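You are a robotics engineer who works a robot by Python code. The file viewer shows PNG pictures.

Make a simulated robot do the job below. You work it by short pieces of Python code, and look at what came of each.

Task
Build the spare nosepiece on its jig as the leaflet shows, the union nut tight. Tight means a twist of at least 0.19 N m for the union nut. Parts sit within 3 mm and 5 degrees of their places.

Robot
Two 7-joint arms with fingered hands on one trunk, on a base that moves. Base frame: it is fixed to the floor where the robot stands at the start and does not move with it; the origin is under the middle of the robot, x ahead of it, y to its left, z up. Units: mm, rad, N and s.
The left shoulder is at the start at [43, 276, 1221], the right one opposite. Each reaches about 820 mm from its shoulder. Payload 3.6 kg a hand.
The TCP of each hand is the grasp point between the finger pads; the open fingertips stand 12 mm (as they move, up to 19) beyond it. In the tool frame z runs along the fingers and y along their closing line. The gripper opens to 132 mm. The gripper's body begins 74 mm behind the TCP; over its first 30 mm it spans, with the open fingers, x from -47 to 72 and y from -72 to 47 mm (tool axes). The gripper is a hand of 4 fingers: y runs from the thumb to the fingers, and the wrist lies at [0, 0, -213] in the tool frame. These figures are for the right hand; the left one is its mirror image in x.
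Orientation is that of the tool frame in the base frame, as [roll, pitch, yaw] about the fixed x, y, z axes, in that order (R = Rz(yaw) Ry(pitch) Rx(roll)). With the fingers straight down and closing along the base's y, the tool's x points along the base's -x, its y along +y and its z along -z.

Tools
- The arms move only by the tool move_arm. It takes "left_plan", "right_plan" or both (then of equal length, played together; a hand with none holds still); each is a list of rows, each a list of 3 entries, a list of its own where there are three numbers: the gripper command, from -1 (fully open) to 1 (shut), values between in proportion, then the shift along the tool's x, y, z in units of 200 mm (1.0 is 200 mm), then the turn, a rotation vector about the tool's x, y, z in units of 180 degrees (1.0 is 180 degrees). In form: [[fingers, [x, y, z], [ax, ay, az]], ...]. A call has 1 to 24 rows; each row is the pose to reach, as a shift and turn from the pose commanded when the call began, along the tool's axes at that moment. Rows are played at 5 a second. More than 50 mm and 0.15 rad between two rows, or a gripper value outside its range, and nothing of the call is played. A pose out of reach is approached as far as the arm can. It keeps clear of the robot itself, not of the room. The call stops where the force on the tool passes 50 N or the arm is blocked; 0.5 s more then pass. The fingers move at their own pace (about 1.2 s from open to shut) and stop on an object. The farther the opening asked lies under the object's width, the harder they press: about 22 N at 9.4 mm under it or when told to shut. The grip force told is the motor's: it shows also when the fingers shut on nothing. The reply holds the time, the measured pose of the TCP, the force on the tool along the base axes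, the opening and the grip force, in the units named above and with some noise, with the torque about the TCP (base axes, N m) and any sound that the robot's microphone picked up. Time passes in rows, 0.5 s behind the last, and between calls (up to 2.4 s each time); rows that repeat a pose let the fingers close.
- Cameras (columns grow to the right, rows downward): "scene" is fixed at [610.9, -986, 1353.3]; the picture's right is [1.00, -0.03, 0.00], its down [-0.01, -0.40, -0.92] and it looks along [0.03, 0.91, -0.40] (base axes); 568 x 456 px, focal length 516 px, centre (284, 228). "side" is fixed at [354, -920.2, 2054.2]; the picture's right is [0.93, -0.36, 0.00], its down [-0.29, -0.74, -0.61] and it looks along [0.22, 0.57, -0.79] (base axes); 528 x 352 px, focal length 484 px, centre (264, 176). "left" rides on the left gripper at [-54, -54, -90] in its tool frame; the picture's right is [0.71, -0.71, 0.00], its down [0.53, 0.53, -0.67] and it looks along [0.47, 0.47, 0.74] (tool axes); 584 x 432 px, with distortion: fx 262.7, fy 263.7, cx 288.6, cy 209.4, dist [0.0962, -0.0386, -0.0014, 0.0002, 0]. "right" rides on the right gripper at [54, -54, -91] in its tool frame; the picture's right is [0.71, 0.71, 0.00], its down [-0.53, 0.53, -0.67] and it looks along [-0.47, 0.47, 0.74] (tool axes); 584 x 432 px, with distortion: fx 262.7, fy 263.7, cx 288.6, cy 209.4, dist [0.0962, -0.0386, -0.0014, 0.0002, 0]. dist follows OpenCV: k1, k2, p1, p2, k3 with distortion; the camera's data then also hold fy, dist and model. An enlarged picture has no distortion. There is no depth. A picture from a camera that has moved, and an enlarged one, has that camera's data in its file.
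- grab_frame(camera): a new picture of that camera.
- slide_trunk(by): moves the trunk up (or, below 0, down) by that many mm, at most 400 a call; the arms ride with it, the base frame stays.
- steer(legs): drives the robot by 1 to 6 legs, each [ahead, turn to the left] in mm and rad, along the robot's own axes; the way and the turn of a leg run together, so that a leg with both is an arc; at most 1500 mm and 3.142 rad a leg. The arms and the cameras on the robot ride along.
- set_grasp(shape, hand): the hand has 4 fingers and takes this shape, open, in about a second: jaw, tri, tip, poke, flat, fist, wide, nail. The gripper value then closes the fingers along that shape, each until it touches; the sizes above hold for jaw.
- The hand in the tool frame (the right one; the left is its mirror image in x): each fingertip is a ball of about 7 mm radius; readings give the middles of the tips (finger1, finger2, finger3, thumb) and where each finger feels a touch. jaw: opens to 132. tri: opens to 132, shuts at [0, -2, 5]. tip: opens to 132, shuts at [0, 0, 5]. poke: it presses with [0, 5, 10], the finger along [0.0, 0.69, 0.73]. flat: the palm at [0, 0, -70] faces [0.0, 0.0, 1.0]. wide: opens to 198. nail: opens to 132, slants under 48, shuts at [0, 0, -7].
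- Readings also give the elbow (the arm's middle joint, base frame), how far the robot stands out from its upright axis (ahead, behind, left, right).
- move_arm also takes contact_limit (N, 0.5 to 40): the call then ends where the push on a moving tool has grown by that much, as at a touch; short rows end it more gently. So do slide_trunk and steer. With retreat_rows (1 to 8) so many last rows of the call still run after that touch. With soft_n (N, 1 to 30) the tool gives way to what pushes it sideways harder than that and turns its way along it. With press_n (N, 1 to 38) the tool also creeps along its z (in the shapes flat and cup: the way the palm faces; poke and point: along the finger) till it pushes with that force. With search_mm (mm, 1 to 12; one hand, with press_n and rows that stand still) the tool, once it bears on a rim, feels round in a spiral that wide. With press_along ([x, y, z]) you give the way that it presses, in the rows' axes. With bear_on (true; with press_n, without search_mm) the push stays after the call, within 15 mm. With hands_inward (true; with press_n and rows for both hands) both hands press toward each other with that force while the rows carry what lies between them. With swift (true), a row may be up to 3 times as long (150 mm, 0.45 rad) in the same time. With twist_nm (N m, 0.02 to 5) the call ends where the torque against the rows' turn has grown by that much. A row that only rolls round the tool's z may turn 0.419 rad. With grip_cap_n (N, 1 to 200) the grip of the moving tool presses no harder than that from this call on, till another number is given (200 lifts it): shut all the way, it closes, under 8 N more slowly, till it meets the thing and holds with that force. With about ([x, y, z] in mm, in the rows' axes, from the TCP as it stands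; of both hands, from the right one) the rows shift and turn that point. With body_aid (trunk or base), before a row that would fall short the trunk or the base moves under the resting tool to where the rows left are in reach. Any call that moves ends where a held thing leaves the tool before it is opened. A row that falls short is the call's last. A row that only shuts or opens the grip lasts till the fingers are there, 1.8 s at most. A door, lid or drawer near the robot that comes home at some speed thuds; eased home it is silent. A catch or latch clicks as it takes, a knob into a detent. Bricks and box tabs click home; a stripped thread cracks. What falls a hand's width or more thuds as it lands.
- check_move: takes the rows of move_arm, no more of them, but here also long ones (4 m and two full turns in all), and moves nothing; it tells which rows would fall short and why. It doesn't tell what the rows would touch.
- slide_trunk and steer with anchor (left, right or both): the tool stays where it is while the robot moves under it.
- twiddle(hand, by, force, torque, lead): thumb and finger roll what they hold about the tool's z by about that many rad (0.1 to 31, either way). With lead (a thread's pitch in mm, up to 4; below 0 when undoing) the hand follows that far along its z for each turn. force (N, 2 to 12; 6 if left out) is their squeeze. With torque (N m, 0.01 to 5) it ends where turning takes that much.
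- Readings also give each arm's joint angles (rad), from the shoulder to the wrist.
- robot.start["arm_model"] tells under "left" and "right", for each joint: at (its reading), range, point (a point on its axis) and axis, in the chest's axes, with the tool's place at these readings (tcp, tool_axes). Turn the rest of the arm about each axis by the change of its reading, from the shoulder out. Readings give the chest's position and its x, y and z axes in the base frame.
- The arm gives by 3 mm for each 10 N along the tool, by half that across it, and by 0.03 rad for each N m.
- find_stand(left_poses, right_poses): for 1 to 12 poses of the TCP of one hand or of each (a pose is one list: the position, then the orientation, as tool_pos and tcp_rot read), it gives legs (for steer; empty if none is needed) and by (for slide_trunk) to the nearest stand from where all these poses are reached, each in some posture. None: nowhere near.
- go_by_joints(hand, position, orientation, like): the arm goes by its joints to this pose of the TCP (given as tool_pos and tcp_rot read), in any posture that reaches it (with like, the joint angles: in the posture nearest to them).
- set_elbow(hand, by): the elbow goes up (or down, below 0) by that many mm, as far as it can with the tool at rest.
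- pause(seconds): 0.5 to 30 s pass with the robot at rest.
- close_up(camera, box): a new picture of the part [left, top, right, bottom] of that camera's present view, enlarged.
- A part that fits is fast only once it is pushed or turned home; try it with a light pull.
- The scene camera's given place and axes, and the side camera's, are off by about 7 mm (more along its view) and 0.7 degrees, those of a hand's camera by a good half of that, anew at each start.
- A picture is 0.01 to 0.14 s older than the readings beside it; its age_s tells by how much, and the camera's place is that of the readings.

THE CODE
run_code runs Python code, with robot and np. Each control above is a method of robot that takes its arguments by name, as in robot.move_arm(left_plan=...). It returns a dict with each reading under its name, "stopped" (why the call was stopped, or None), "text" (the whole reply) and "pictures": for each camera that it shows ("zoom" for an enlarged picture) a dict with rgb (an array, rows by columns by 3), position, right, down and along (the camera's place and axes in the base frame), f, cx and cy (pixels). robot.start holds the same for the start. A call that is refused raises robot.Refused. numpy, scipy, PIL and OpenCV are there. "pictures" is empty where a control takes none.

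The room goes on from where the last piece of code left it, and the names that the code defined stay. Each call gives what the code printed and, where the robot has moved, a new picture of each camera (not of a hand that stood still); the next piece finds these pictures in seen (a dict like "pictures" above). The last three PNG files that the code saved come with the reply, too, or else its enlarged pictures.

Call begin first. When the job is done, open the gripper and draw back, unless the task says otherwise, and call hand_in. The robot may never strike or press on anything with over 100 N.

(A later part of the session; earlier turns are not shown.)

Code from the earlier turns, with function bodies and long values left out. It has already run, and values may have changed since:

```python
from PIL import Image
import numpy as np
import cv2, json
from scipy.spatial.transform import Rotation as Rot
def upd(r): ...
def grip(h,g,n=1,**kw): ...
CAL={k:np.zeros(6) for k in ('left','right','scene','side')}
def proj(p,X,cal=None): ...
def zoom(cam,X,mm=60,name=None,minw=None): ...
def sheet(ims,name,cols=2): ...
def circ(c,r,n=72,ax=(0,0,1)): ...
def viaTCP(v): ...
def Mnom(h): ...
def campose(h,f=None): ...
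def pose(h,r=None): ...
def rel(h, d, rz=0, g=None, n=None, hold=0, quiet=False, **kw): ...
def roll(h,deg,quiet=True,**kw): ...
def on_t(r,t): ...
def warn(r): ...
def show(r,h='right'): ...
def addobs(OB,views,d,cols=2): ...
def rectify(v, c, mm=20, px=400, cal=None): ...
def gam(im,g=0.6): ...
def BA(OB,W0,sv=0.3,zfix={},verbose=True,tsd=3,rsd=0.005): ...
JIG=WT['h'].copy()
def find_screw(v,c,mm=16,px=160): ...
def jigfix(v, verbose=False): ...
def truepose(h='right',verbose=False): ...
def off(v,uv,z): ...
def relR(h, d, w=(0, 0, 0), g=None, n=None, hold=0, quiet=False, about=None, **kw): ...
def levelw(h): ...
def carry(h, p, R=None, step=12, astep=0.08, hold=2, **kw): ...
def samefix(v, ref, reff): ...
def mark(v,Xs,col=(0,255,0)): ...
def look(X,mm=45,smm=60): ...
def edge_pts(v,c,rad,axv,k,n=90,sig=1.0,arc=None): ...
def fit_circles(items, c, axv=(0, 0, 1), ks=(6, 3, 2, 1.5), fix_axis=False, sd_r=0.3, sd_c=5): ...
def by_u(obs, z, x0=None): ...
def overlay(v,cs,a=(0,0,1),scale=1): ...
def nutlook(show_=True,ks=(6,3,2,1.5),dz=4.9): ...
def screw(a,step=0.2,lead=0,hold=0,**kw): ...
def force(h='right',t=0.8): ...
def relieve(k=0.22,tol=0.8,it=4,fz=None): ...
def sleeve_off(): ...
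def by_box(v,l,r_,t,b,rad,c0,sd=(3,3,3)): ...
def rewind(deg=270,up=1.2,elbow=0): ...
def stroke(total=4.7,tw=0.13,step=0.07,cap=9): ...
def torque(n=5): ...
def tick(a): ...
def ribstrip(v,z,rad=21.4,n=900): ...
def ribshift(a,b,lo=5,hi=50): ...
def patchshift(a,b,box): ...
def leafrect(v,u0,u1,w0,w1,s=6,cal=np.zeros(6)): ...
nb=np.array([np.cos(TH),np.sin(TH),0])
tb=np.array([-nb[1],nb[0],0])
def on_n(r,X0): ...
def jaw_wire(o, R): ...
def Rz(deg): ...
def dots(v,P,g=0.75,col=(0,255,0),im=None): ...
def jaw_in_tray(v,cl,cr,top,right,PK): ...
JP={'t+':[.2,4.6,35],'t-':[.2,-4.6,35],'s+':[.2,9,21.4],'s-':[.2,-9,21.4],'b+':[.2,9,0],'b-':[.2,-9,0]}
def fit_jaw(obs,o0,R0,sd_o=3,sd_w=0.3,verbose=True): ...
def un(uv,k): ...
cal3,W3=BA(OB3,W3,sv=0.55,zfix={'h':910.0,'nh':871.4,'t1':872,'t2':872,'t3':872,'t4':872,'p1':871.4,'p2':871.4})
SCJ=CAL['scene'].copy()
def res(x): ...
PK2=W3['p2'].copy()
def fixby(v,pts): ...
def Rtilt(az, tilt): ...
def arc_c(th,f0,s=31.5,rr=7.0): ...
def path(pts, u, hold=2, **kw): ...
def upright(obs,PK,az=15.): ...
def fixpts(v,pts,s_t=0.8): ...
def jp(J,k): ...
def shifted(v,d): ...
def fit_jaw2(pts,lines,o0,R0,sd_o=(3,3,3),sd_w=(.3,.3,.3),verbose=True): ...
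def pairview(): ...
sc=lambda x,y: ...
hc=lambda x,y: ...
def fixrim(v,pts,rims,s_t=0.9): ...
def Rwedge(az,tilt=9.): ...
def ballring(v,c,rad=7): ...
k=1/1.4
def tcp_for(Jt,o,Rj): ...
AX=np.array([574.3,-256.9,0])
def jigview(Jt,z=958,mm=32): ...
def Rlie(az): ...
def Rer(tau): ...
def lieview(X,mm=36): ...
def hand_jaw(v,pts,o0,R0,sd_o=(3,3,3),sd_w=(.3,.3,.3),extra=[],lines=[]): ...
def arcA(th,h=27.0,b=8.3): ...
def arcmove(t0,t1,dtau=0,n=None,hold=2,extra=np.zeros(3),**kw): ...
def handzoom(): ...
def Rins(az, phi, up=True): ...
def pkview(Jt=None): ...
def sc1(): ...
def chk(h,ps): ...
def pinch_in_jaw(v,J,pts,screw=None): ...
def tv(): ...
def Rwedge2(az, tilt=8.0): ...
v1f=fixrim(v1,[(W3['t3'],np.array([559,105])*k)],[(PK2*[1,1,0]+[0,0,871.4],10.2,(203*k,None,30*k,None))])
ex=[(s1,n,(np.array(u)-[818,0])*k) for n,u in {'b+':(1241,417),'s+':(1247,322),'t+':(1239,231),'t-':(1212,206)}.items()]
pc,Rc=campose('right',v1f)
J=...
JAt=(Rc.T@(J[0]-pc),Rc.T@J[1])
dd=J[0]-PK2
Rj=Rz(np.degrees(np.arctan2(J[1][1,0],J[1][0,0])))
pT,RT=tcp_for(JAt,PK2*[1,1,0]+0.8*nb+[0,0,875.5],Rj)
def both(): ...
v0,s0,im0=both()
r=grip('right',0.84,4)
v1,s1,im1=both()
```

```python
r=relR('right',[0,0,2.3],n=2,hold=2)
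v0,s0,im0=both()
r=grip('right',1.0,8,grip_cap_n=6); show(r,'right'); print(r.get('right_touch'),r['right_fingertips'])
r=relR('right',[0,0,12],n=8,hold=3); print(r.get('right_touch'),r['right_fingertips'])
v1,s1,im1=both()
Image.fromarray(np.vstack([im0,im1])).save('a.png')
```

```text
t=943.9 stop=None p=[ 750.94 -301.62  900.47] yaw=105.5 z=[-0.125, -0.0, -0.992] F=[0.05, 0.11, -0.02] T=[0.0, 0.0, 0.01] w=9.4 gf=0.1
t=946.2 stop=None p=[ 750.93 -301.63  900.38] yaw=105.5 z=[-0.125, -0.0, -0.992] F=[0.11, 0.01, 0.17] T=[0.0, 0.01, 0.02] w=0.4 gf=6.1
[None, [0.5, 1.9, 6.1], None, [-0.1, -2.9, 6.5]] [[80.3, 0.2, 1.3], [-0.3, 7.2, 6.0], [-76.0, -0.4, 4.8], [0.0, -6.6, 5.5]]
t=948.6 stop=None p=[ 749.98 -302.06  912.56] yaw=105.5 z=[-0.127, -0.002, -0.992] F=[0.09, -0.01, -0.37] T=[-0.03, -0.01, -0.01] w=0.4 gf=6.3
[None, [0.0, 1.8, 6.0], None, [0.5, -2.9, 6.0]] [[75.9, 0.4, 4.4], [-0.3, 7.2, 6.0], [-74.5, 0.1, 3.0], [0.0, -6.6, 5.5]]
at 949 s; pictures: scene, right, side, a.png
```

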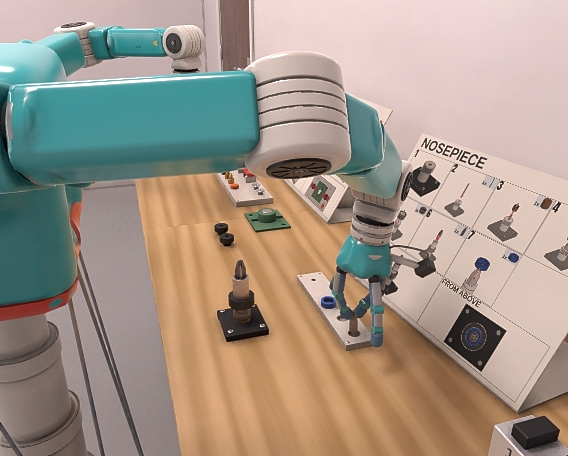

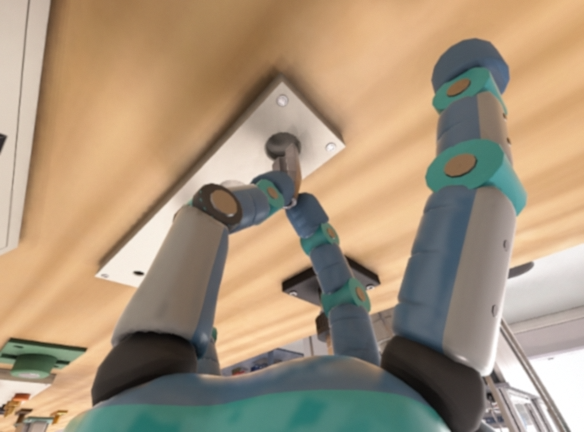

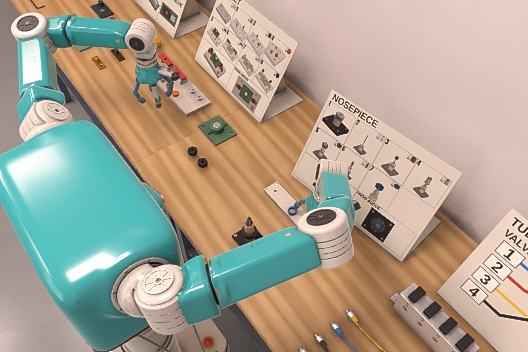

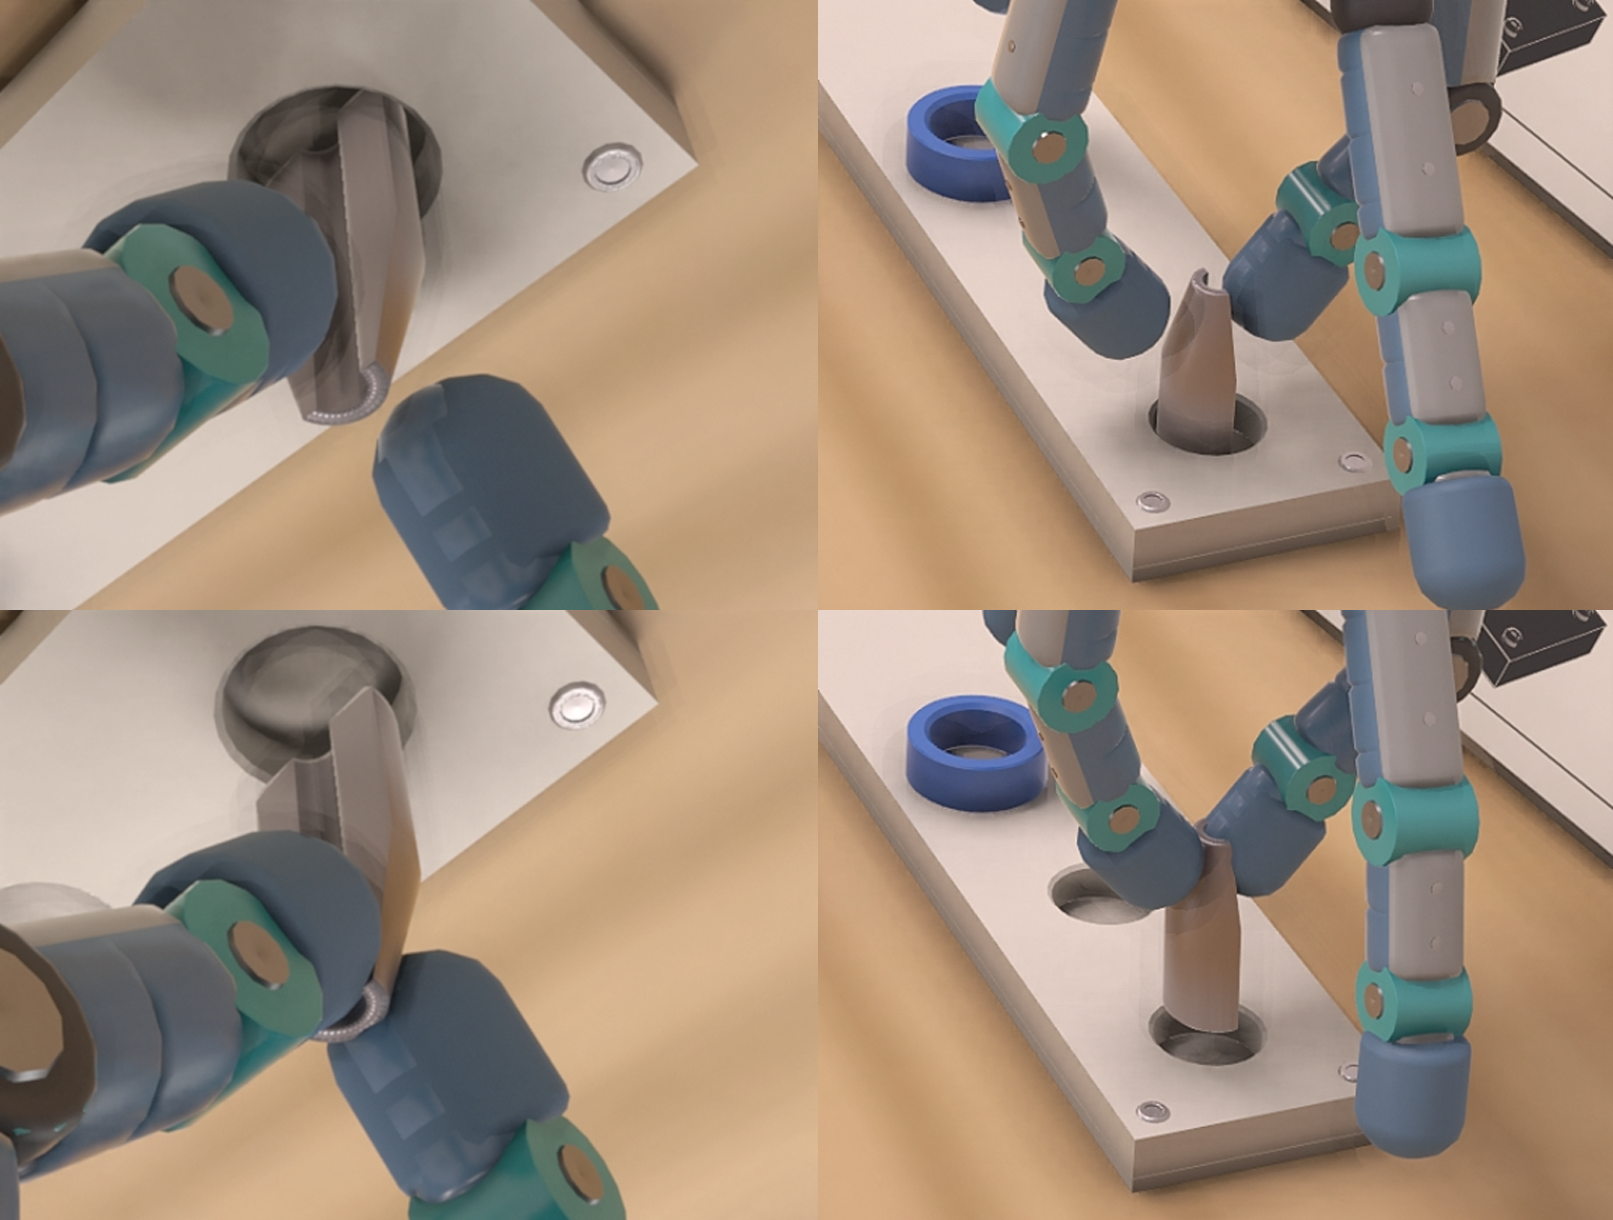

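```python
v1f=fixrim(v1,[(W3['t3'],np.array([578,705-610])*k)],[(PK2*[1,1,0]+[0,0,871.4],10.2,(215*k,None,(626-610)*k,None))])
ex=[(s1,n,(np.array(u)-[818,610])*k) for n,u in {'b+':(1238,1028),'s+':(1241,932),'t+':(1231,843),'t-':(1206,821)}.items()]
pc,Rc=campose('right',v1f)
J=hand_jaw(v1f,{n:np.array(u)-[0,610] for n,u in {'b+':(374,686),'g+':(331,725),'g-':(293,759),'b-':(257,801),'t-':(308,1036),'t+':(372,985)}.items()},pc+[3,0,-36],Rz(197),sd_o=(3,3,3),sd_w=(.03,.03,.2),extra=ex)
JAt=(Rc.T@(J[0]-pc),Rc.T@J[1]); print(JAt[0],JAt[1].round(3),'top',JAt[0]+35*JAt[1][:,2])
print('tilt',np.degrees([J[1][:,2]@nb,J[1][:,2]@tb]),'az',np.degrees(np.arctan2(J[1][1,0],J[1][0,0]))%360)
vref=v1
p,R=pose('right')
r=carry('right',p+[-12,0,45],step=10); print(r.get('right_touch'))
CAL['scene']=SCJ
pT,RT=tcp_for(JAt,AX+[0,0,986]-5*tb,Rz(286.)); print(pT,RT[:,2])
if not r['stopped']: r=carry('right',[665,-290,1018],Rz(45)@R,step=11,astep=0.08); print(r.get('right_touch'))
if not r['stopped']: r=carry('right',pT,RT,step=11,astep=0.08); print(r.get('right_touch'),r['right_elbow'],r['right_fingertips'])
vA,s1=look(AX+[0,0,980],45,40)
pc,Rc=campose('right',vA); Jn=(pc+Rc@JAt[0],Rc@JAt[1]); dd=Jn[0]-AX; print(dd@nb,dd@tb,dd[2])
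sheet([cv2.resize(dots(v,np.vstack([jaw_wire(*Jn)[76:],circ(AX+[0,0,952.7],12.9,30)])),None,fx=1.4,fy=1.4) for v in (vA,s1)],'a.png',2)
```

```text
shift [-0.12  0.05  0.19] res [-0.24  1.47  0.24 -1.33]
foot [ 753.5 -302.   877.8] incl 87.8 | pinch centre in jaw (back,side,h) [ 3.  -0.9 30.1] closing line in jaw [ 0.99 -0.06  0.16]
[ 2.08 -7.78 34.21] [[ 0.07  1.   -0.04]
 [ 0.99 -0.06  0.16]
 [ 0.16 -0.06 -0.99]] top [ 0.51 -2.23 -0.31]
tilt [-2.05  0.75] az 198.97670955165836
t=950.5 stop=None p=[ 738.72 -301.37  958.56] yaw=105.5 z=[-0.128, -0.001, -0.992] F=[-0.22, 0.08, -0.29] T=[0.0, 0.04, 0.02] w=0.4 gf=5.9
[None, [0.3, 2.7, 5.8], None, [-0.5, -1.5, 5.7]]
[ 575.59 -264.03 1021.07] [-0.01 -0.16 -0.99]
t=954.0 stop=None p=[ 666.15 -290.4  1018.84] yaw=150.2 z=[-0.089, -0.088, -0.992] F=[-0.38, -0.1, 0.02] T=[0.0, 0.02, 0.02] w=0.4 gf=5.4
[None, [-0.1, 3.0, 6.1], None, [-0.2, -2.0, 5.3]]
t=957.3 stop=None p=[ 574.22 -264.   1020.44] yaw=-167.1 z=[-0.012, -0.167, -0.986] F=[0.03, 0.08, -0.52] T=[0.0, 0.0, 0.0] w=0.4 gf=5.8
[None, [-0.2, 2.2, 6.5], None, [-0.5, -2.5, 6.2]] [619.4, -495.4, 1340.5] [[75.9, 0.4, 4.4], [-0.6, 6.5, 5.5], [-74.5, 0.1, 3.0], [0.0, -7.1, 6.2]]
screws 2 rms 0.27 shift [-0.68  0.29  0.12]
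-2.073950793797895 -4.149991958429112 985.4828352123346
at 957 s; pictures: scene, right, side, a.png
```

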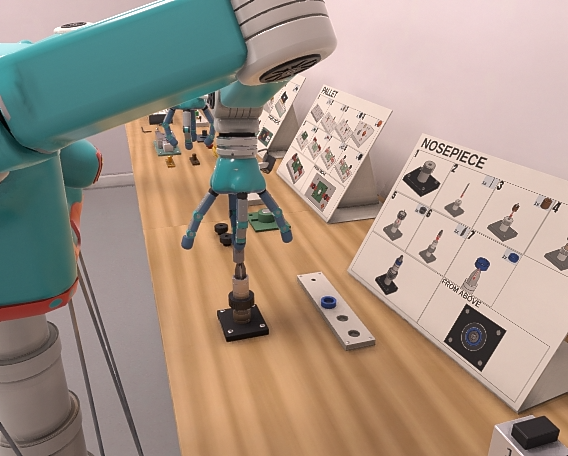

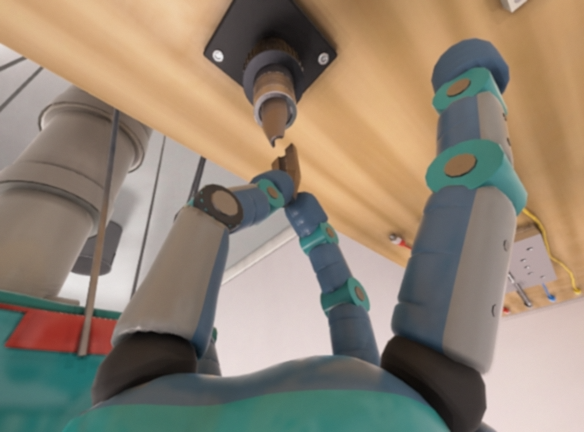

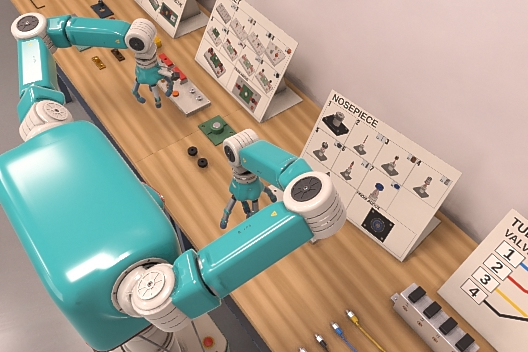

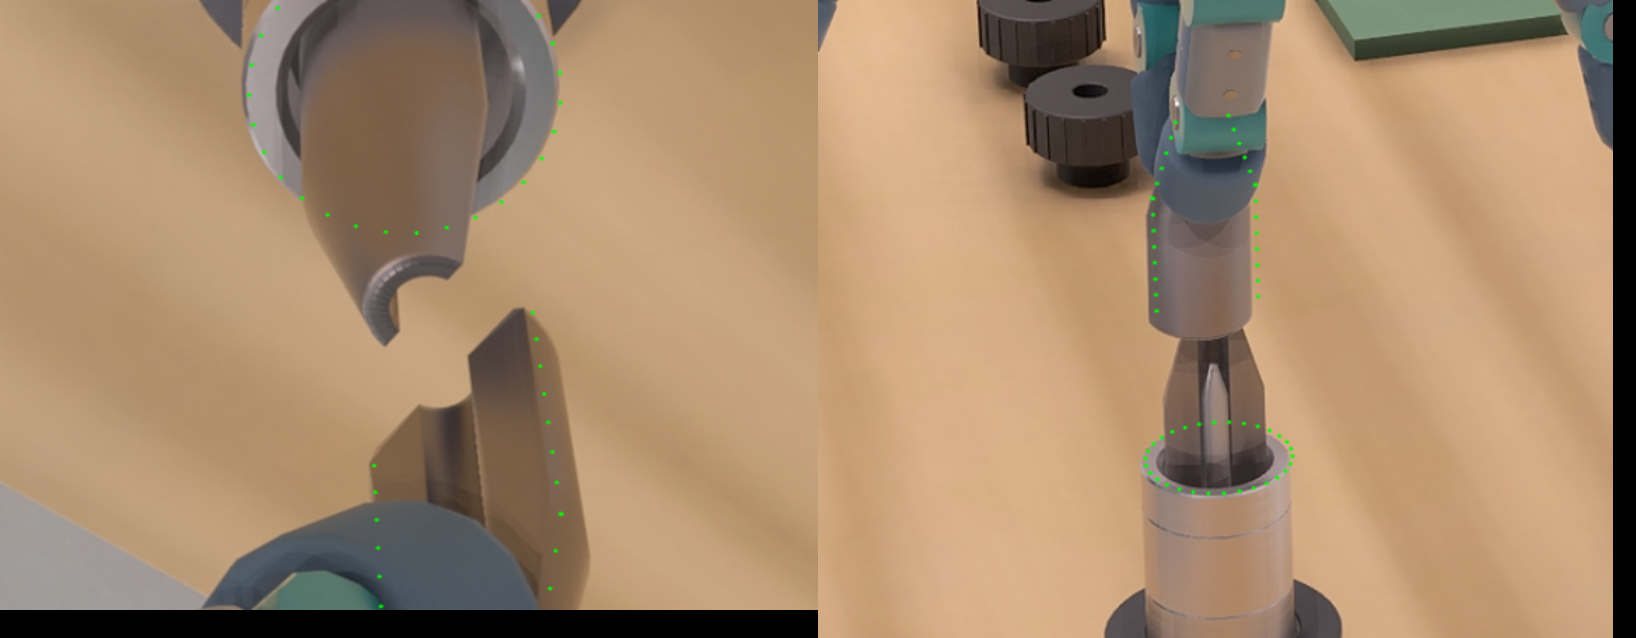

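```python
r=relR('right',2.9*nb+1.5*tb,n=2,hold=1)
r=relR('right',[0,0,-21],n=8,hold=2,contact_limit=2)
def jv(z=968):
    vA=zoom('right',AX+[0,0,z],30); s1=zoom('scene',AX+[0,0,z],32)
    im=np.hstack([cv2.resize(gam(vA['rgb'],.8)[:436,110:470],None,fx=2,fy=2,interpolation=cv2.INTER_CUBIC),cv2.resize(gam(s1['rgb'],.8)[83:374,164:404],(720,872),interpolation=cv2.INTER_CUBIC)])
    Image.fromarray(im).save('a.png'); return vA,s1,im
vA,s1,im=jv()
```

```text
t=958.2 stop=None p=[ 575.45 -261.54 1019.36] yaw=-167.2 z=[-0.011, -0.166, -0.986] F=[-0.4, -0.3, 0.1] T=[-0.01, -0.01, 0.01] w=0.4 gf=6.7
t=960.4 stop=None p=[ 574.9  -262.07 1000.07] yaw=-167.3 z=[-0.012, -0.166, -0.986] F=[-0.57, 0.27, -0.4] T=[0.0, 0.01, -0.01] w=0.4 gf=5.9
at 960 s; pictures: scene, right, side, a.png
```

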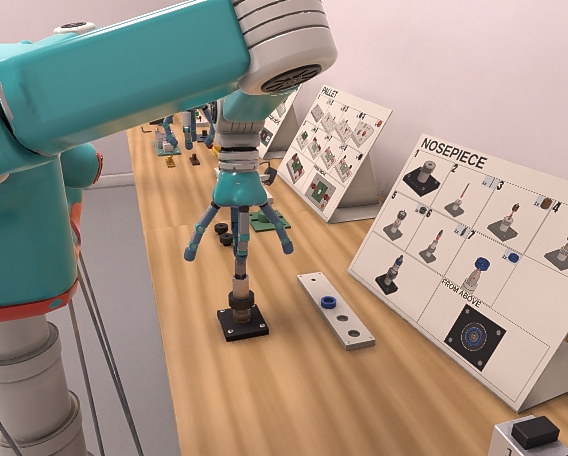

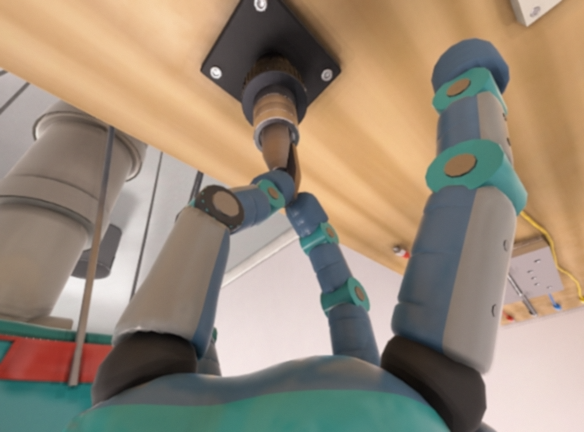

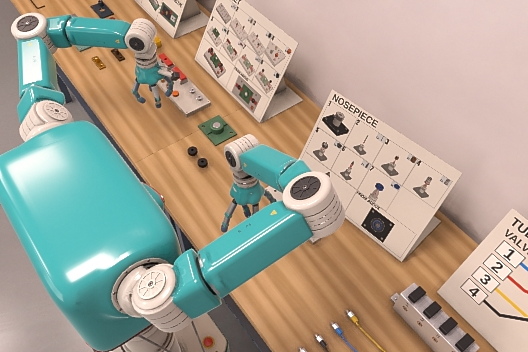

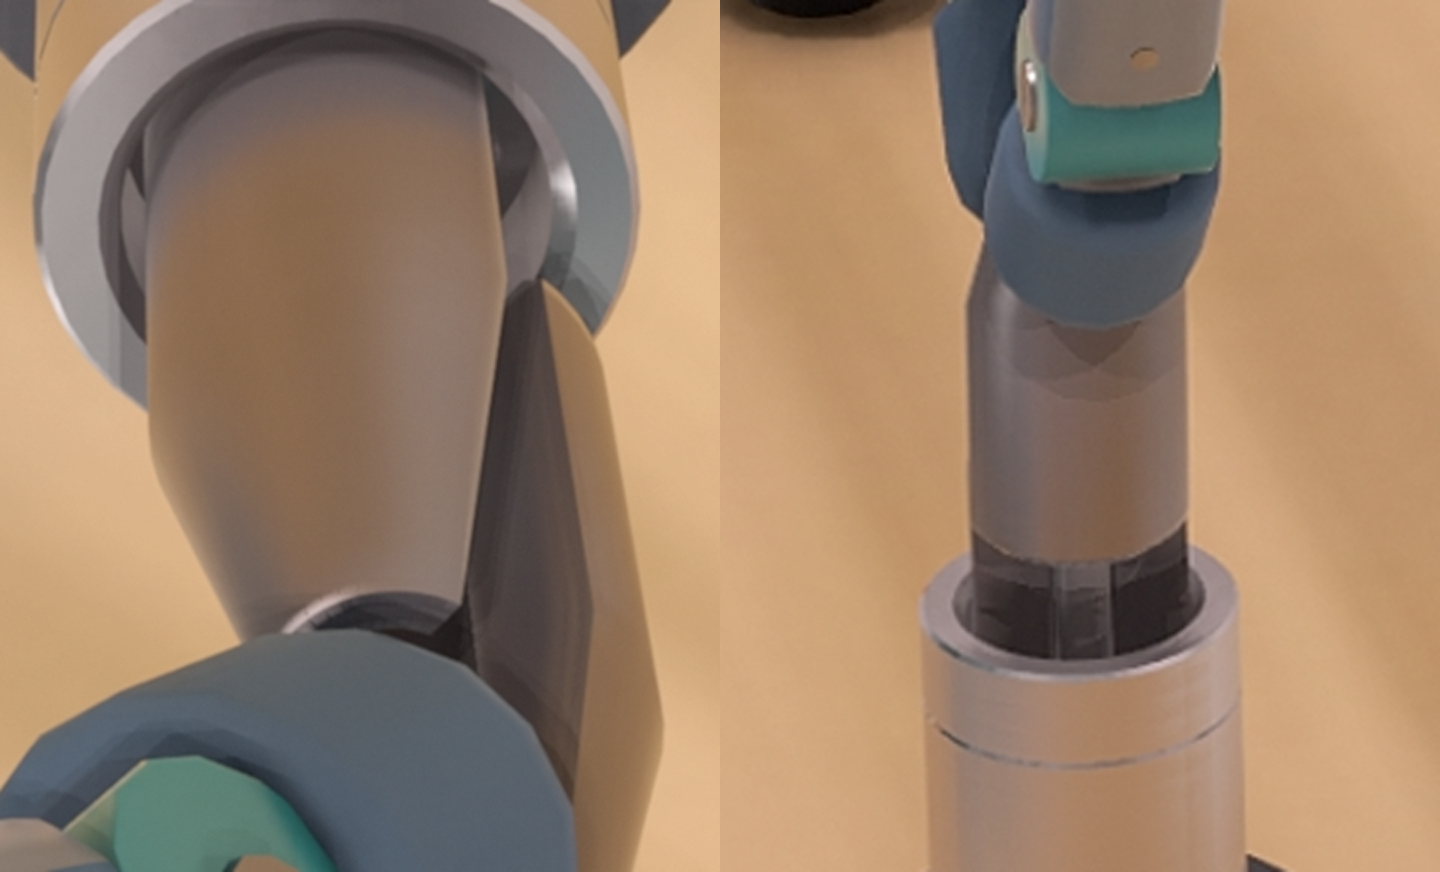

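```python
H=lambda x,y: np.array([110+x/2,y/2]); S=lambda x,y: np.array([164+(x-720)/3,83+y/2.997])
vj=zoom('right',JIG+[0,0,-30],115); vjf=jigfix(vj,True); vf=samefix(vA,vj,vjf)
vf=fixrim(vf,[],[(AX+[0,0,952.4],12.9,(H(35,0)[0],H(640,0)[0],None,None))],s_t=0.5) if False else vf
uv=proj(vf,circ(AX+[0,0,952.4],12.9,180)); print('rim box',(uv[:,0].min()-110)*2,(uv[:,0].max()-110)*2)
uv=proj(s1,circ(AX+[0,0,952.4],12.9,180)); print('scene rim box',(uv[:,0].min()-164)*3+720,(uv[:,0].max()-164)*3+720,(uv[:,1].max()-83)*3)
JB=fit_jaw2([(vf,'s-',H(506,280)),(vf,'t-',H(464,598))],[(vf,'b-','s-',H(483,70)),(s1,'b-','s-',S(1189+4,560)),(s1,'b+','s+',S(973+4,570))],AX+[0,0,945.7],Rz(106),sd_o=(.5,.5,.3),sd_w=(.02,.02,.1))
pc,Rc=campose('right',vf); Jn=(pc+Rc@JAt[0],Rc@JAt[1])
JAn=fit_jaw2([(vf,'b+',H(543,280)),(vf,'s+',H(592,603)),(s1,'b+',S(1188+4,520)),(s1,'b-',S(971+4,530))],[(vf,'s+','t+',H(575,790)),(s1,'b+','s+',S(1186+4,300)),(s1,'b-','s-',S(968+4,300))],Jn[0],Jn[1],sd_o=(2,2,2),sd_w=(.05,.05,.05))
for nm,Jx in (('B',JB),('A',JAn)):
    dd=Jx[0]-AX; print(nm,(dd@nb).round(2),(dd@tb).round(2),dd[2].round(2))
print('A in tool',Rc.T@(JAn[0]-pc),(Rc.T@JAn[1]).round(3))
sheet([cv2.resize(dots(v,np.vstack([jaw_wire(*JB)[38:],jaw_wire(*JAn)[:19],jaw_wire(*JAn)[76:]])),None,fx=1.4,fy=1.4) for v in (vf,s1)],'a.png',2)
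```

```text
screws 3 rms 0.26 shift [ 0.28  0.64 -0.37]
rim box 50.6759355825385 645.328307091954
scene rim box 929.7605854941148 1244.6832462156103 674.9556975246321
bottom [ 574.25 -256.82  945.7 ] tilt n,t deg [-0.06 -0.5 ] az 105.1 res [ 0.7  1.9 -0.2 -0.3 -0.  -0.4  0.4]
bottom [ 574.09 -260.44  961.58] tilt n,t deg [2.28 1.47] az 285.0 res [ 1.8 -0.8  1.1  0.  -1.6 -4.6 -1.2  0.6  0.1  0.1  0. ]
B -0.03 0.09 945.7
A -1.13 -3.36 961.58
A in tool [ 0.93 -7.24 37.41] [[ 0.05  1.   -0.01]
 [ 0.99 -0.04  0.13]
 [ 0.13 -0.01 -0.99]]
at 960 s; pictures: a.png
```

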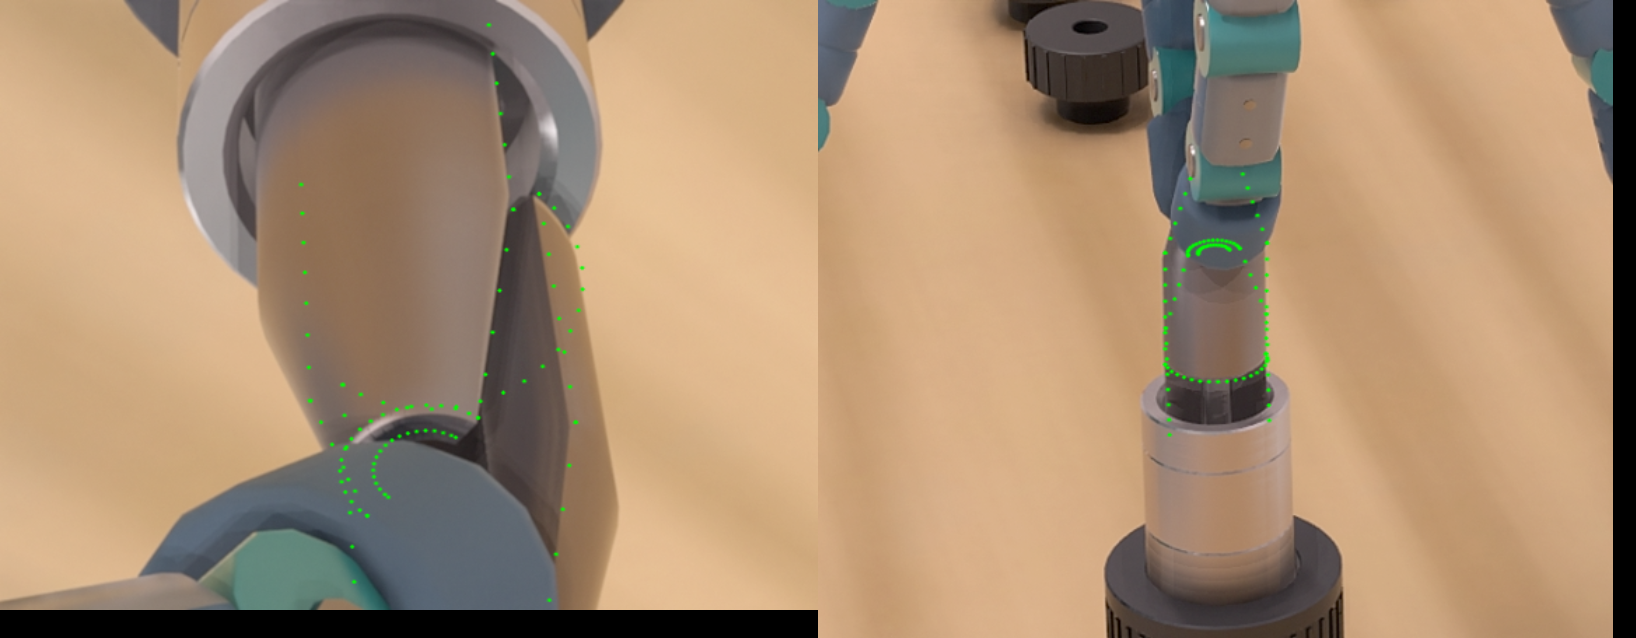

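```python
up=np.array([-0.02,0.125,-0.992]); up/=np.linalg.norm(up); bk=np.array([0.05,0.99,0.125]); bk-=up*(bk@up); bk/=np.linalg.norm(bk)
JAt=(Rc.T@(JAn[0]+[0,0,0.2]-pc),np.c_[bk,np.cross(up,bk),up])
Rj=Rot.from_rotvec(nb*np.radians(2.5)).as_matrix()@Rz(285.2); print(Rj[:,2]@tb)
pT,RT=tcp_for(JAt,AX-0.1*nb-1.2*tb+[0,0,961.5],Rj); print(pT-pc,np.degrees(Rot.from_matrix(RT@Rc.T).as_rotvec()))
r=relR('right',pT-pc,w=Rot.from_matrix(RT@Rc.T).as_rotvec(),n=6,hold=3,contact_limit=2); print(r.get('right_touch'))
vA,s1,im=jv()
```

```text
-0.043619387365336
[ 0.14 -0.75 -0.48] [ 4.7  -0.43 -0.05]
t=962.5 stop=None p=[ 575.73 -262.28 1000.32] yaw=-167.3 z=[-0.003, -0.085, -0.996] F=[-0.1, -0.16, -0.16] T=[0.02, -0.01, 0.01] w=0.4 gf=5.9
[None, [0.2, 2.0, 6.2], None, [0.8, -3.5, 5.8]]
at 963 s; pictures: scene, right, side, a.png
```

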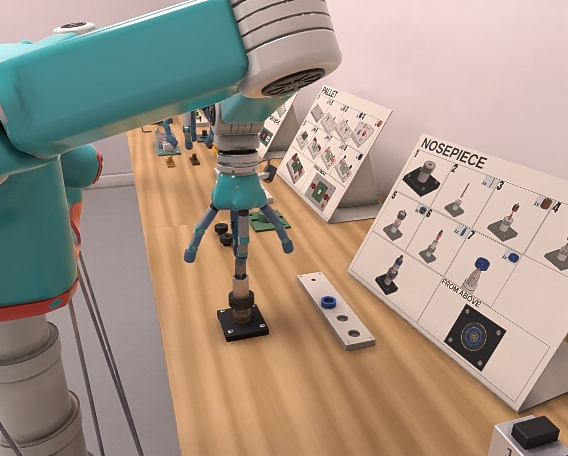

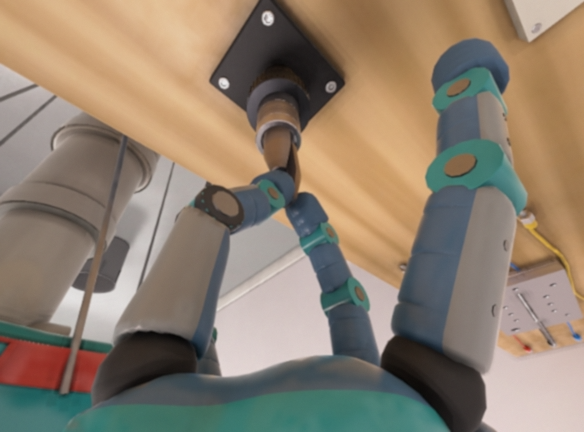

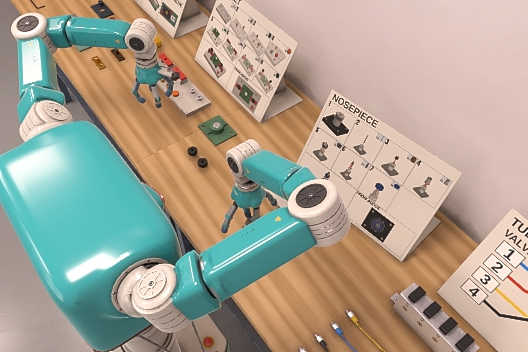

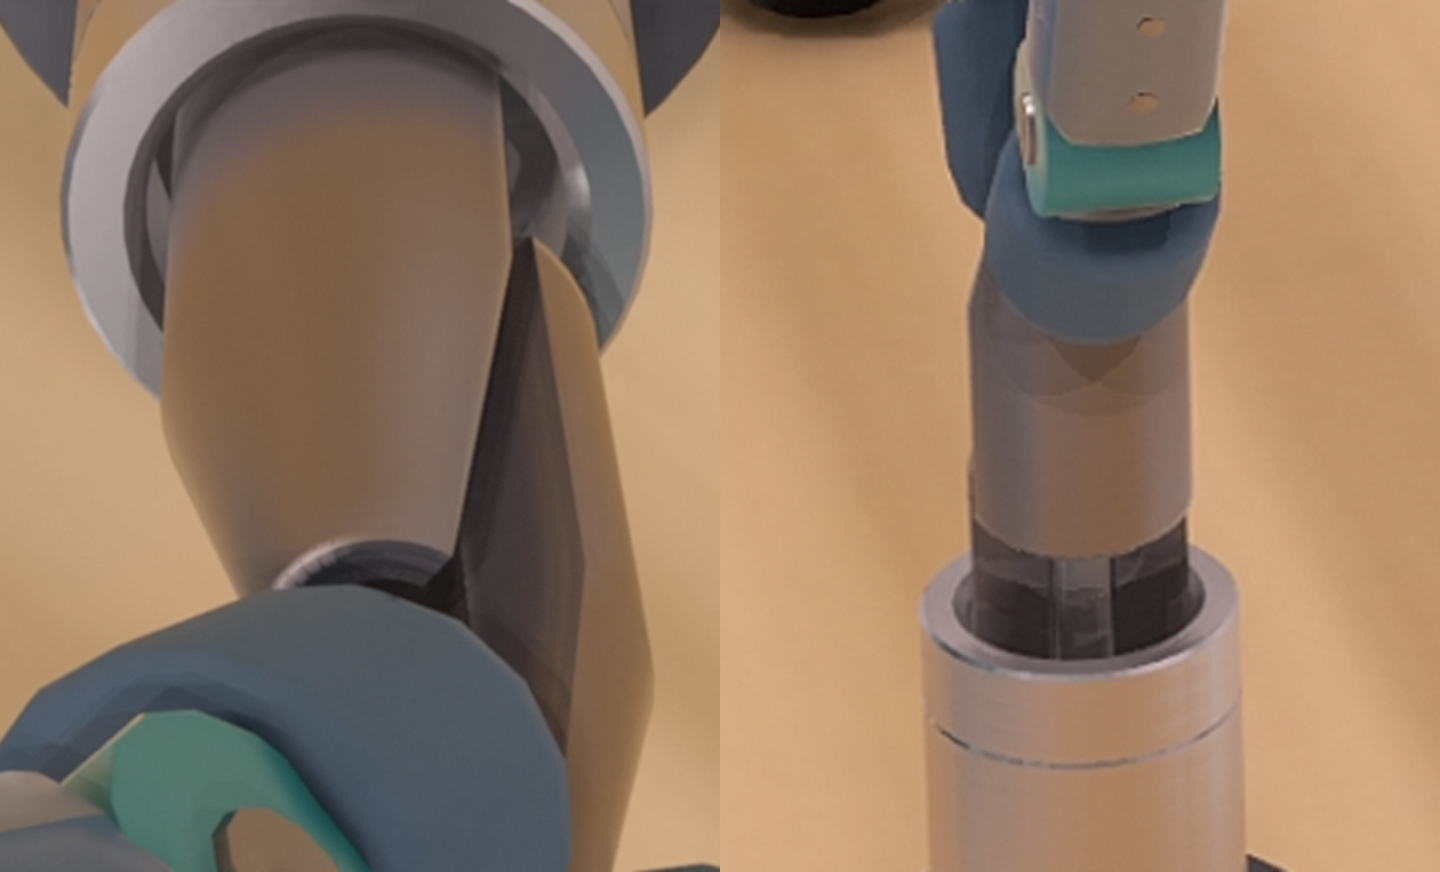

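```python
r=relR('right',0.8*tb+[0,0,-1.5],n=3,hold=4); print(r.get('right_touch'))
for i in range(5):
    r=relR('right',[0,0,-0.8],n=1,hold=4); print(r.get('right_touch'))
    if r['right_mean force'][2]>0.45: break
vA,s1,im=jv()
```

```text
t=964.0 stop=None p=[ 576.03 -260.87  998.22] yaw=-167.4 z=[-0.004, -0.085, -0.996] F=[0.04, -0.2, -0.17] T=[0.0, -0.03, 0.05] w=0.4 gf=5.9
[None, [0.1, 1.9, 5.9], None, [-0.1, -2.4, 6.3]]
t=965.1 stop=None p=[ 576.85 -262.13  998.54] yaw=-167.3 z=[-0.005, -0.087, -0.996] F=[0.25, 0.05, -0.02] T=[0.05, 0.0, 0.0] w=0.4 gf=6.2
[None, [-0.1, 1.7, 5.9], None, [-0.1, -3.5, 5.7]]
t=966.2 stop=None p=[ 575.83 -261.4   996.09] yaw=-167.3 z=[-0.004, -0.086, -0.996] F=[-0.2, -0.42, 0.03] T=[0.04, 0.0, 0.01] w=0.4 gf=5.8
[None, [-0.1, 2.4, 6.2], None, [-0.3, -3.1, 6.1]]
t=967.3 stop=None p=[ 575.72 -261.55  995.61] yaw=-167.4 z=[-0.005, -0.086, -0.996] F=[0.01, -0.25, -0.22] T=[-0.01, -0.02, 0.0] w=0.4 gf=6.0
[None, [0.2, 1.1, 5.9], None, [0.0, -3.1, 6.5]]
t=968.4 stop=None p=[ 576.3  -261.01  993.34] yaw=-167.5 z=[-0.003, -0.085, -0.996] F=[-0.04, -0.11, -0.63] T=[0.02, -0.02, -0.02] w=0.4 gf=5.9
[None, [-0.1, 2.1, 6.1], None, [0.5, -2.7, 5.7]]
t=969.5 stop=None p=[ 576.32 -261.5   994.49] yaw=-167.3 z=[-0.005, -0.085, -0.996] F=[-0.27, -0.29, 0.53] T=[0.03, 0.03, -0.01] w=0.4 gf=6.0
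[None, [-0.5, 2.2, 5.5], None, [-0.3, -3.7, 6.0]]
at 970 s; pictures: scene, right, side, a.png
```

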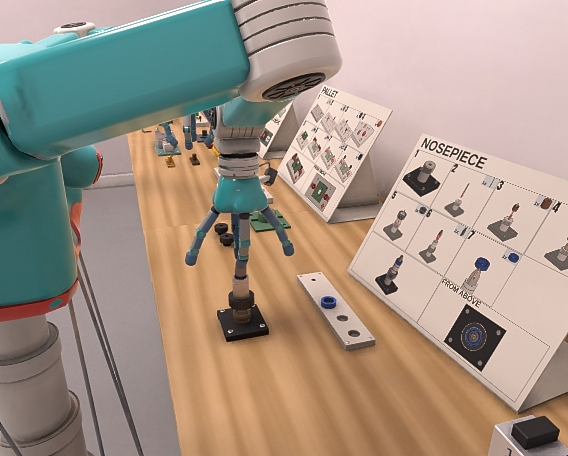

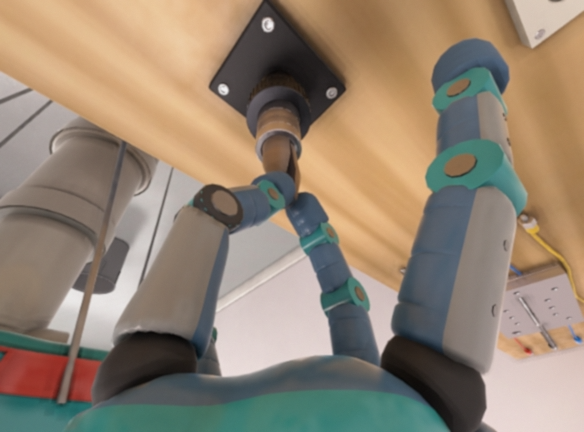

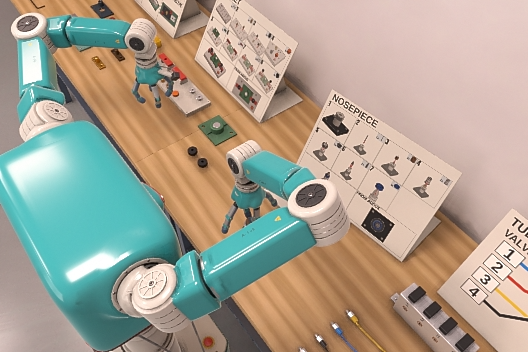

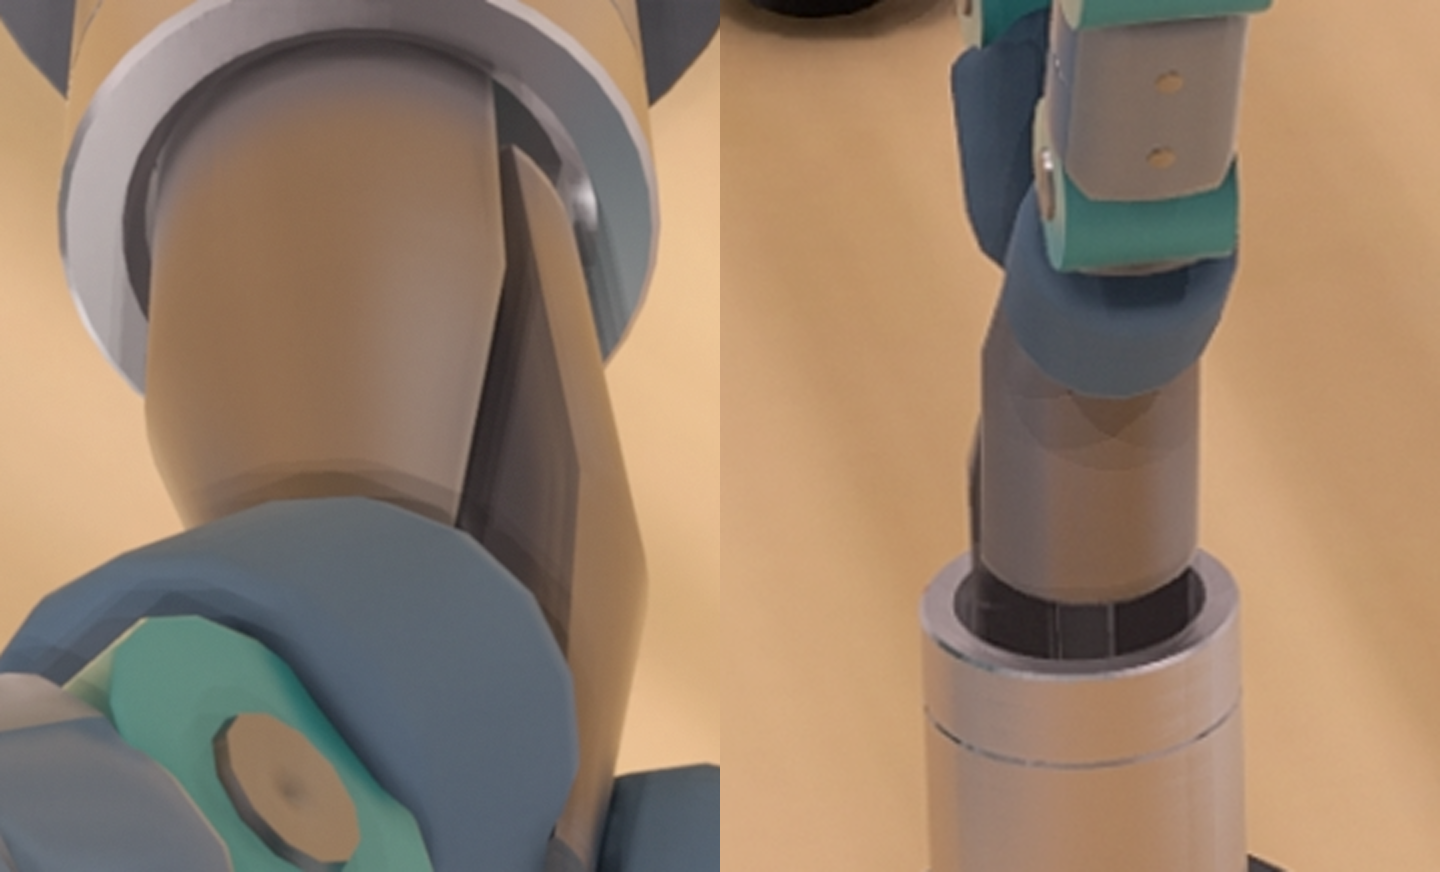

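```python
r=relR('right',-1.2*nb,n=2,hold=5); print(r.get('right_touch'))
r=upd(robot.pause(seconds=2)); print(r['right_mean force'] if 'right_mean force' in r else r['right_contact_force'])
vA,s1,im=jv()
```

```text
t=971.0 stop=None p=[ 576.02 -262.29  994.15] yaw=-167.4 z=[-0.004, -0.085, -0.996] F=[0.03, -0.07, -0.37] T=[-0.02, 0.02, -0.04] w=0.4 gf=5.9
[None, [-0.1, 1.9, 6.5], None, [-0.6, -2.9, 5.9]]
[0.17, 0.21, -0.09]
at 973 s; pictures: scene, side, a.png
```

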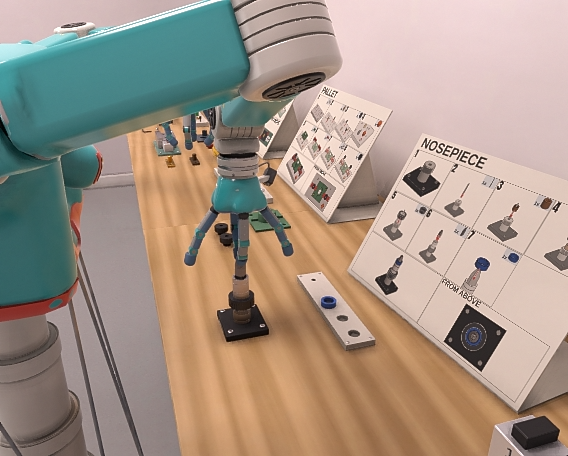

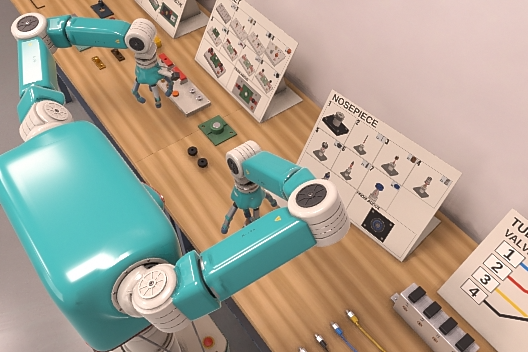

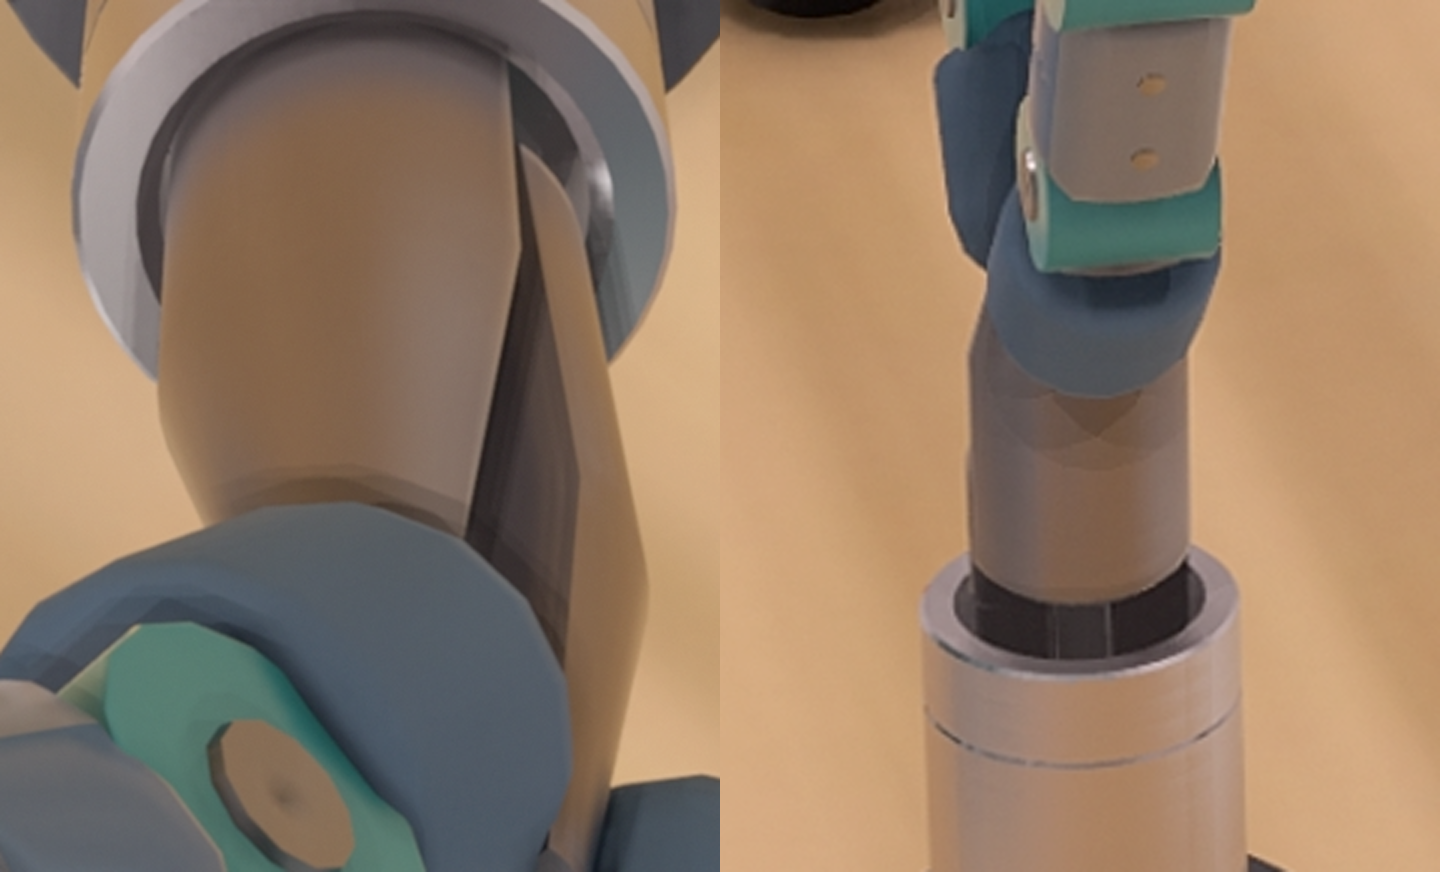

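```python
ims=[]
for i in range(4):
    r=relR('right',[0,0,-0.8],n=1,hold=9); print(r.get('right_touch'))
    vA,s1,im=jv(); ims.append(cv2.resize(im,None,fx=.55,fy=.55,interpolation=cv2.INTER_AREA))
    if r['right_mean force'][2]>0.4: break
sheet(ims,'b.png',2)
```

```text
t=975.1 stop=None p=[ 575.74 -261.97  993.92] yaw=-167.4 z=[-0.004, -0.085, -0.996] F=[0.52, -0.14, 1.38] T=[-0.02, 0.01, 0.01] w=0.4 gf=6.0
[None, [-0.8, 1.8, 6.1], None, [0.8, -3.4, 7.9]]
at 975 s; pictures: scene, side, a.png, b.png
```

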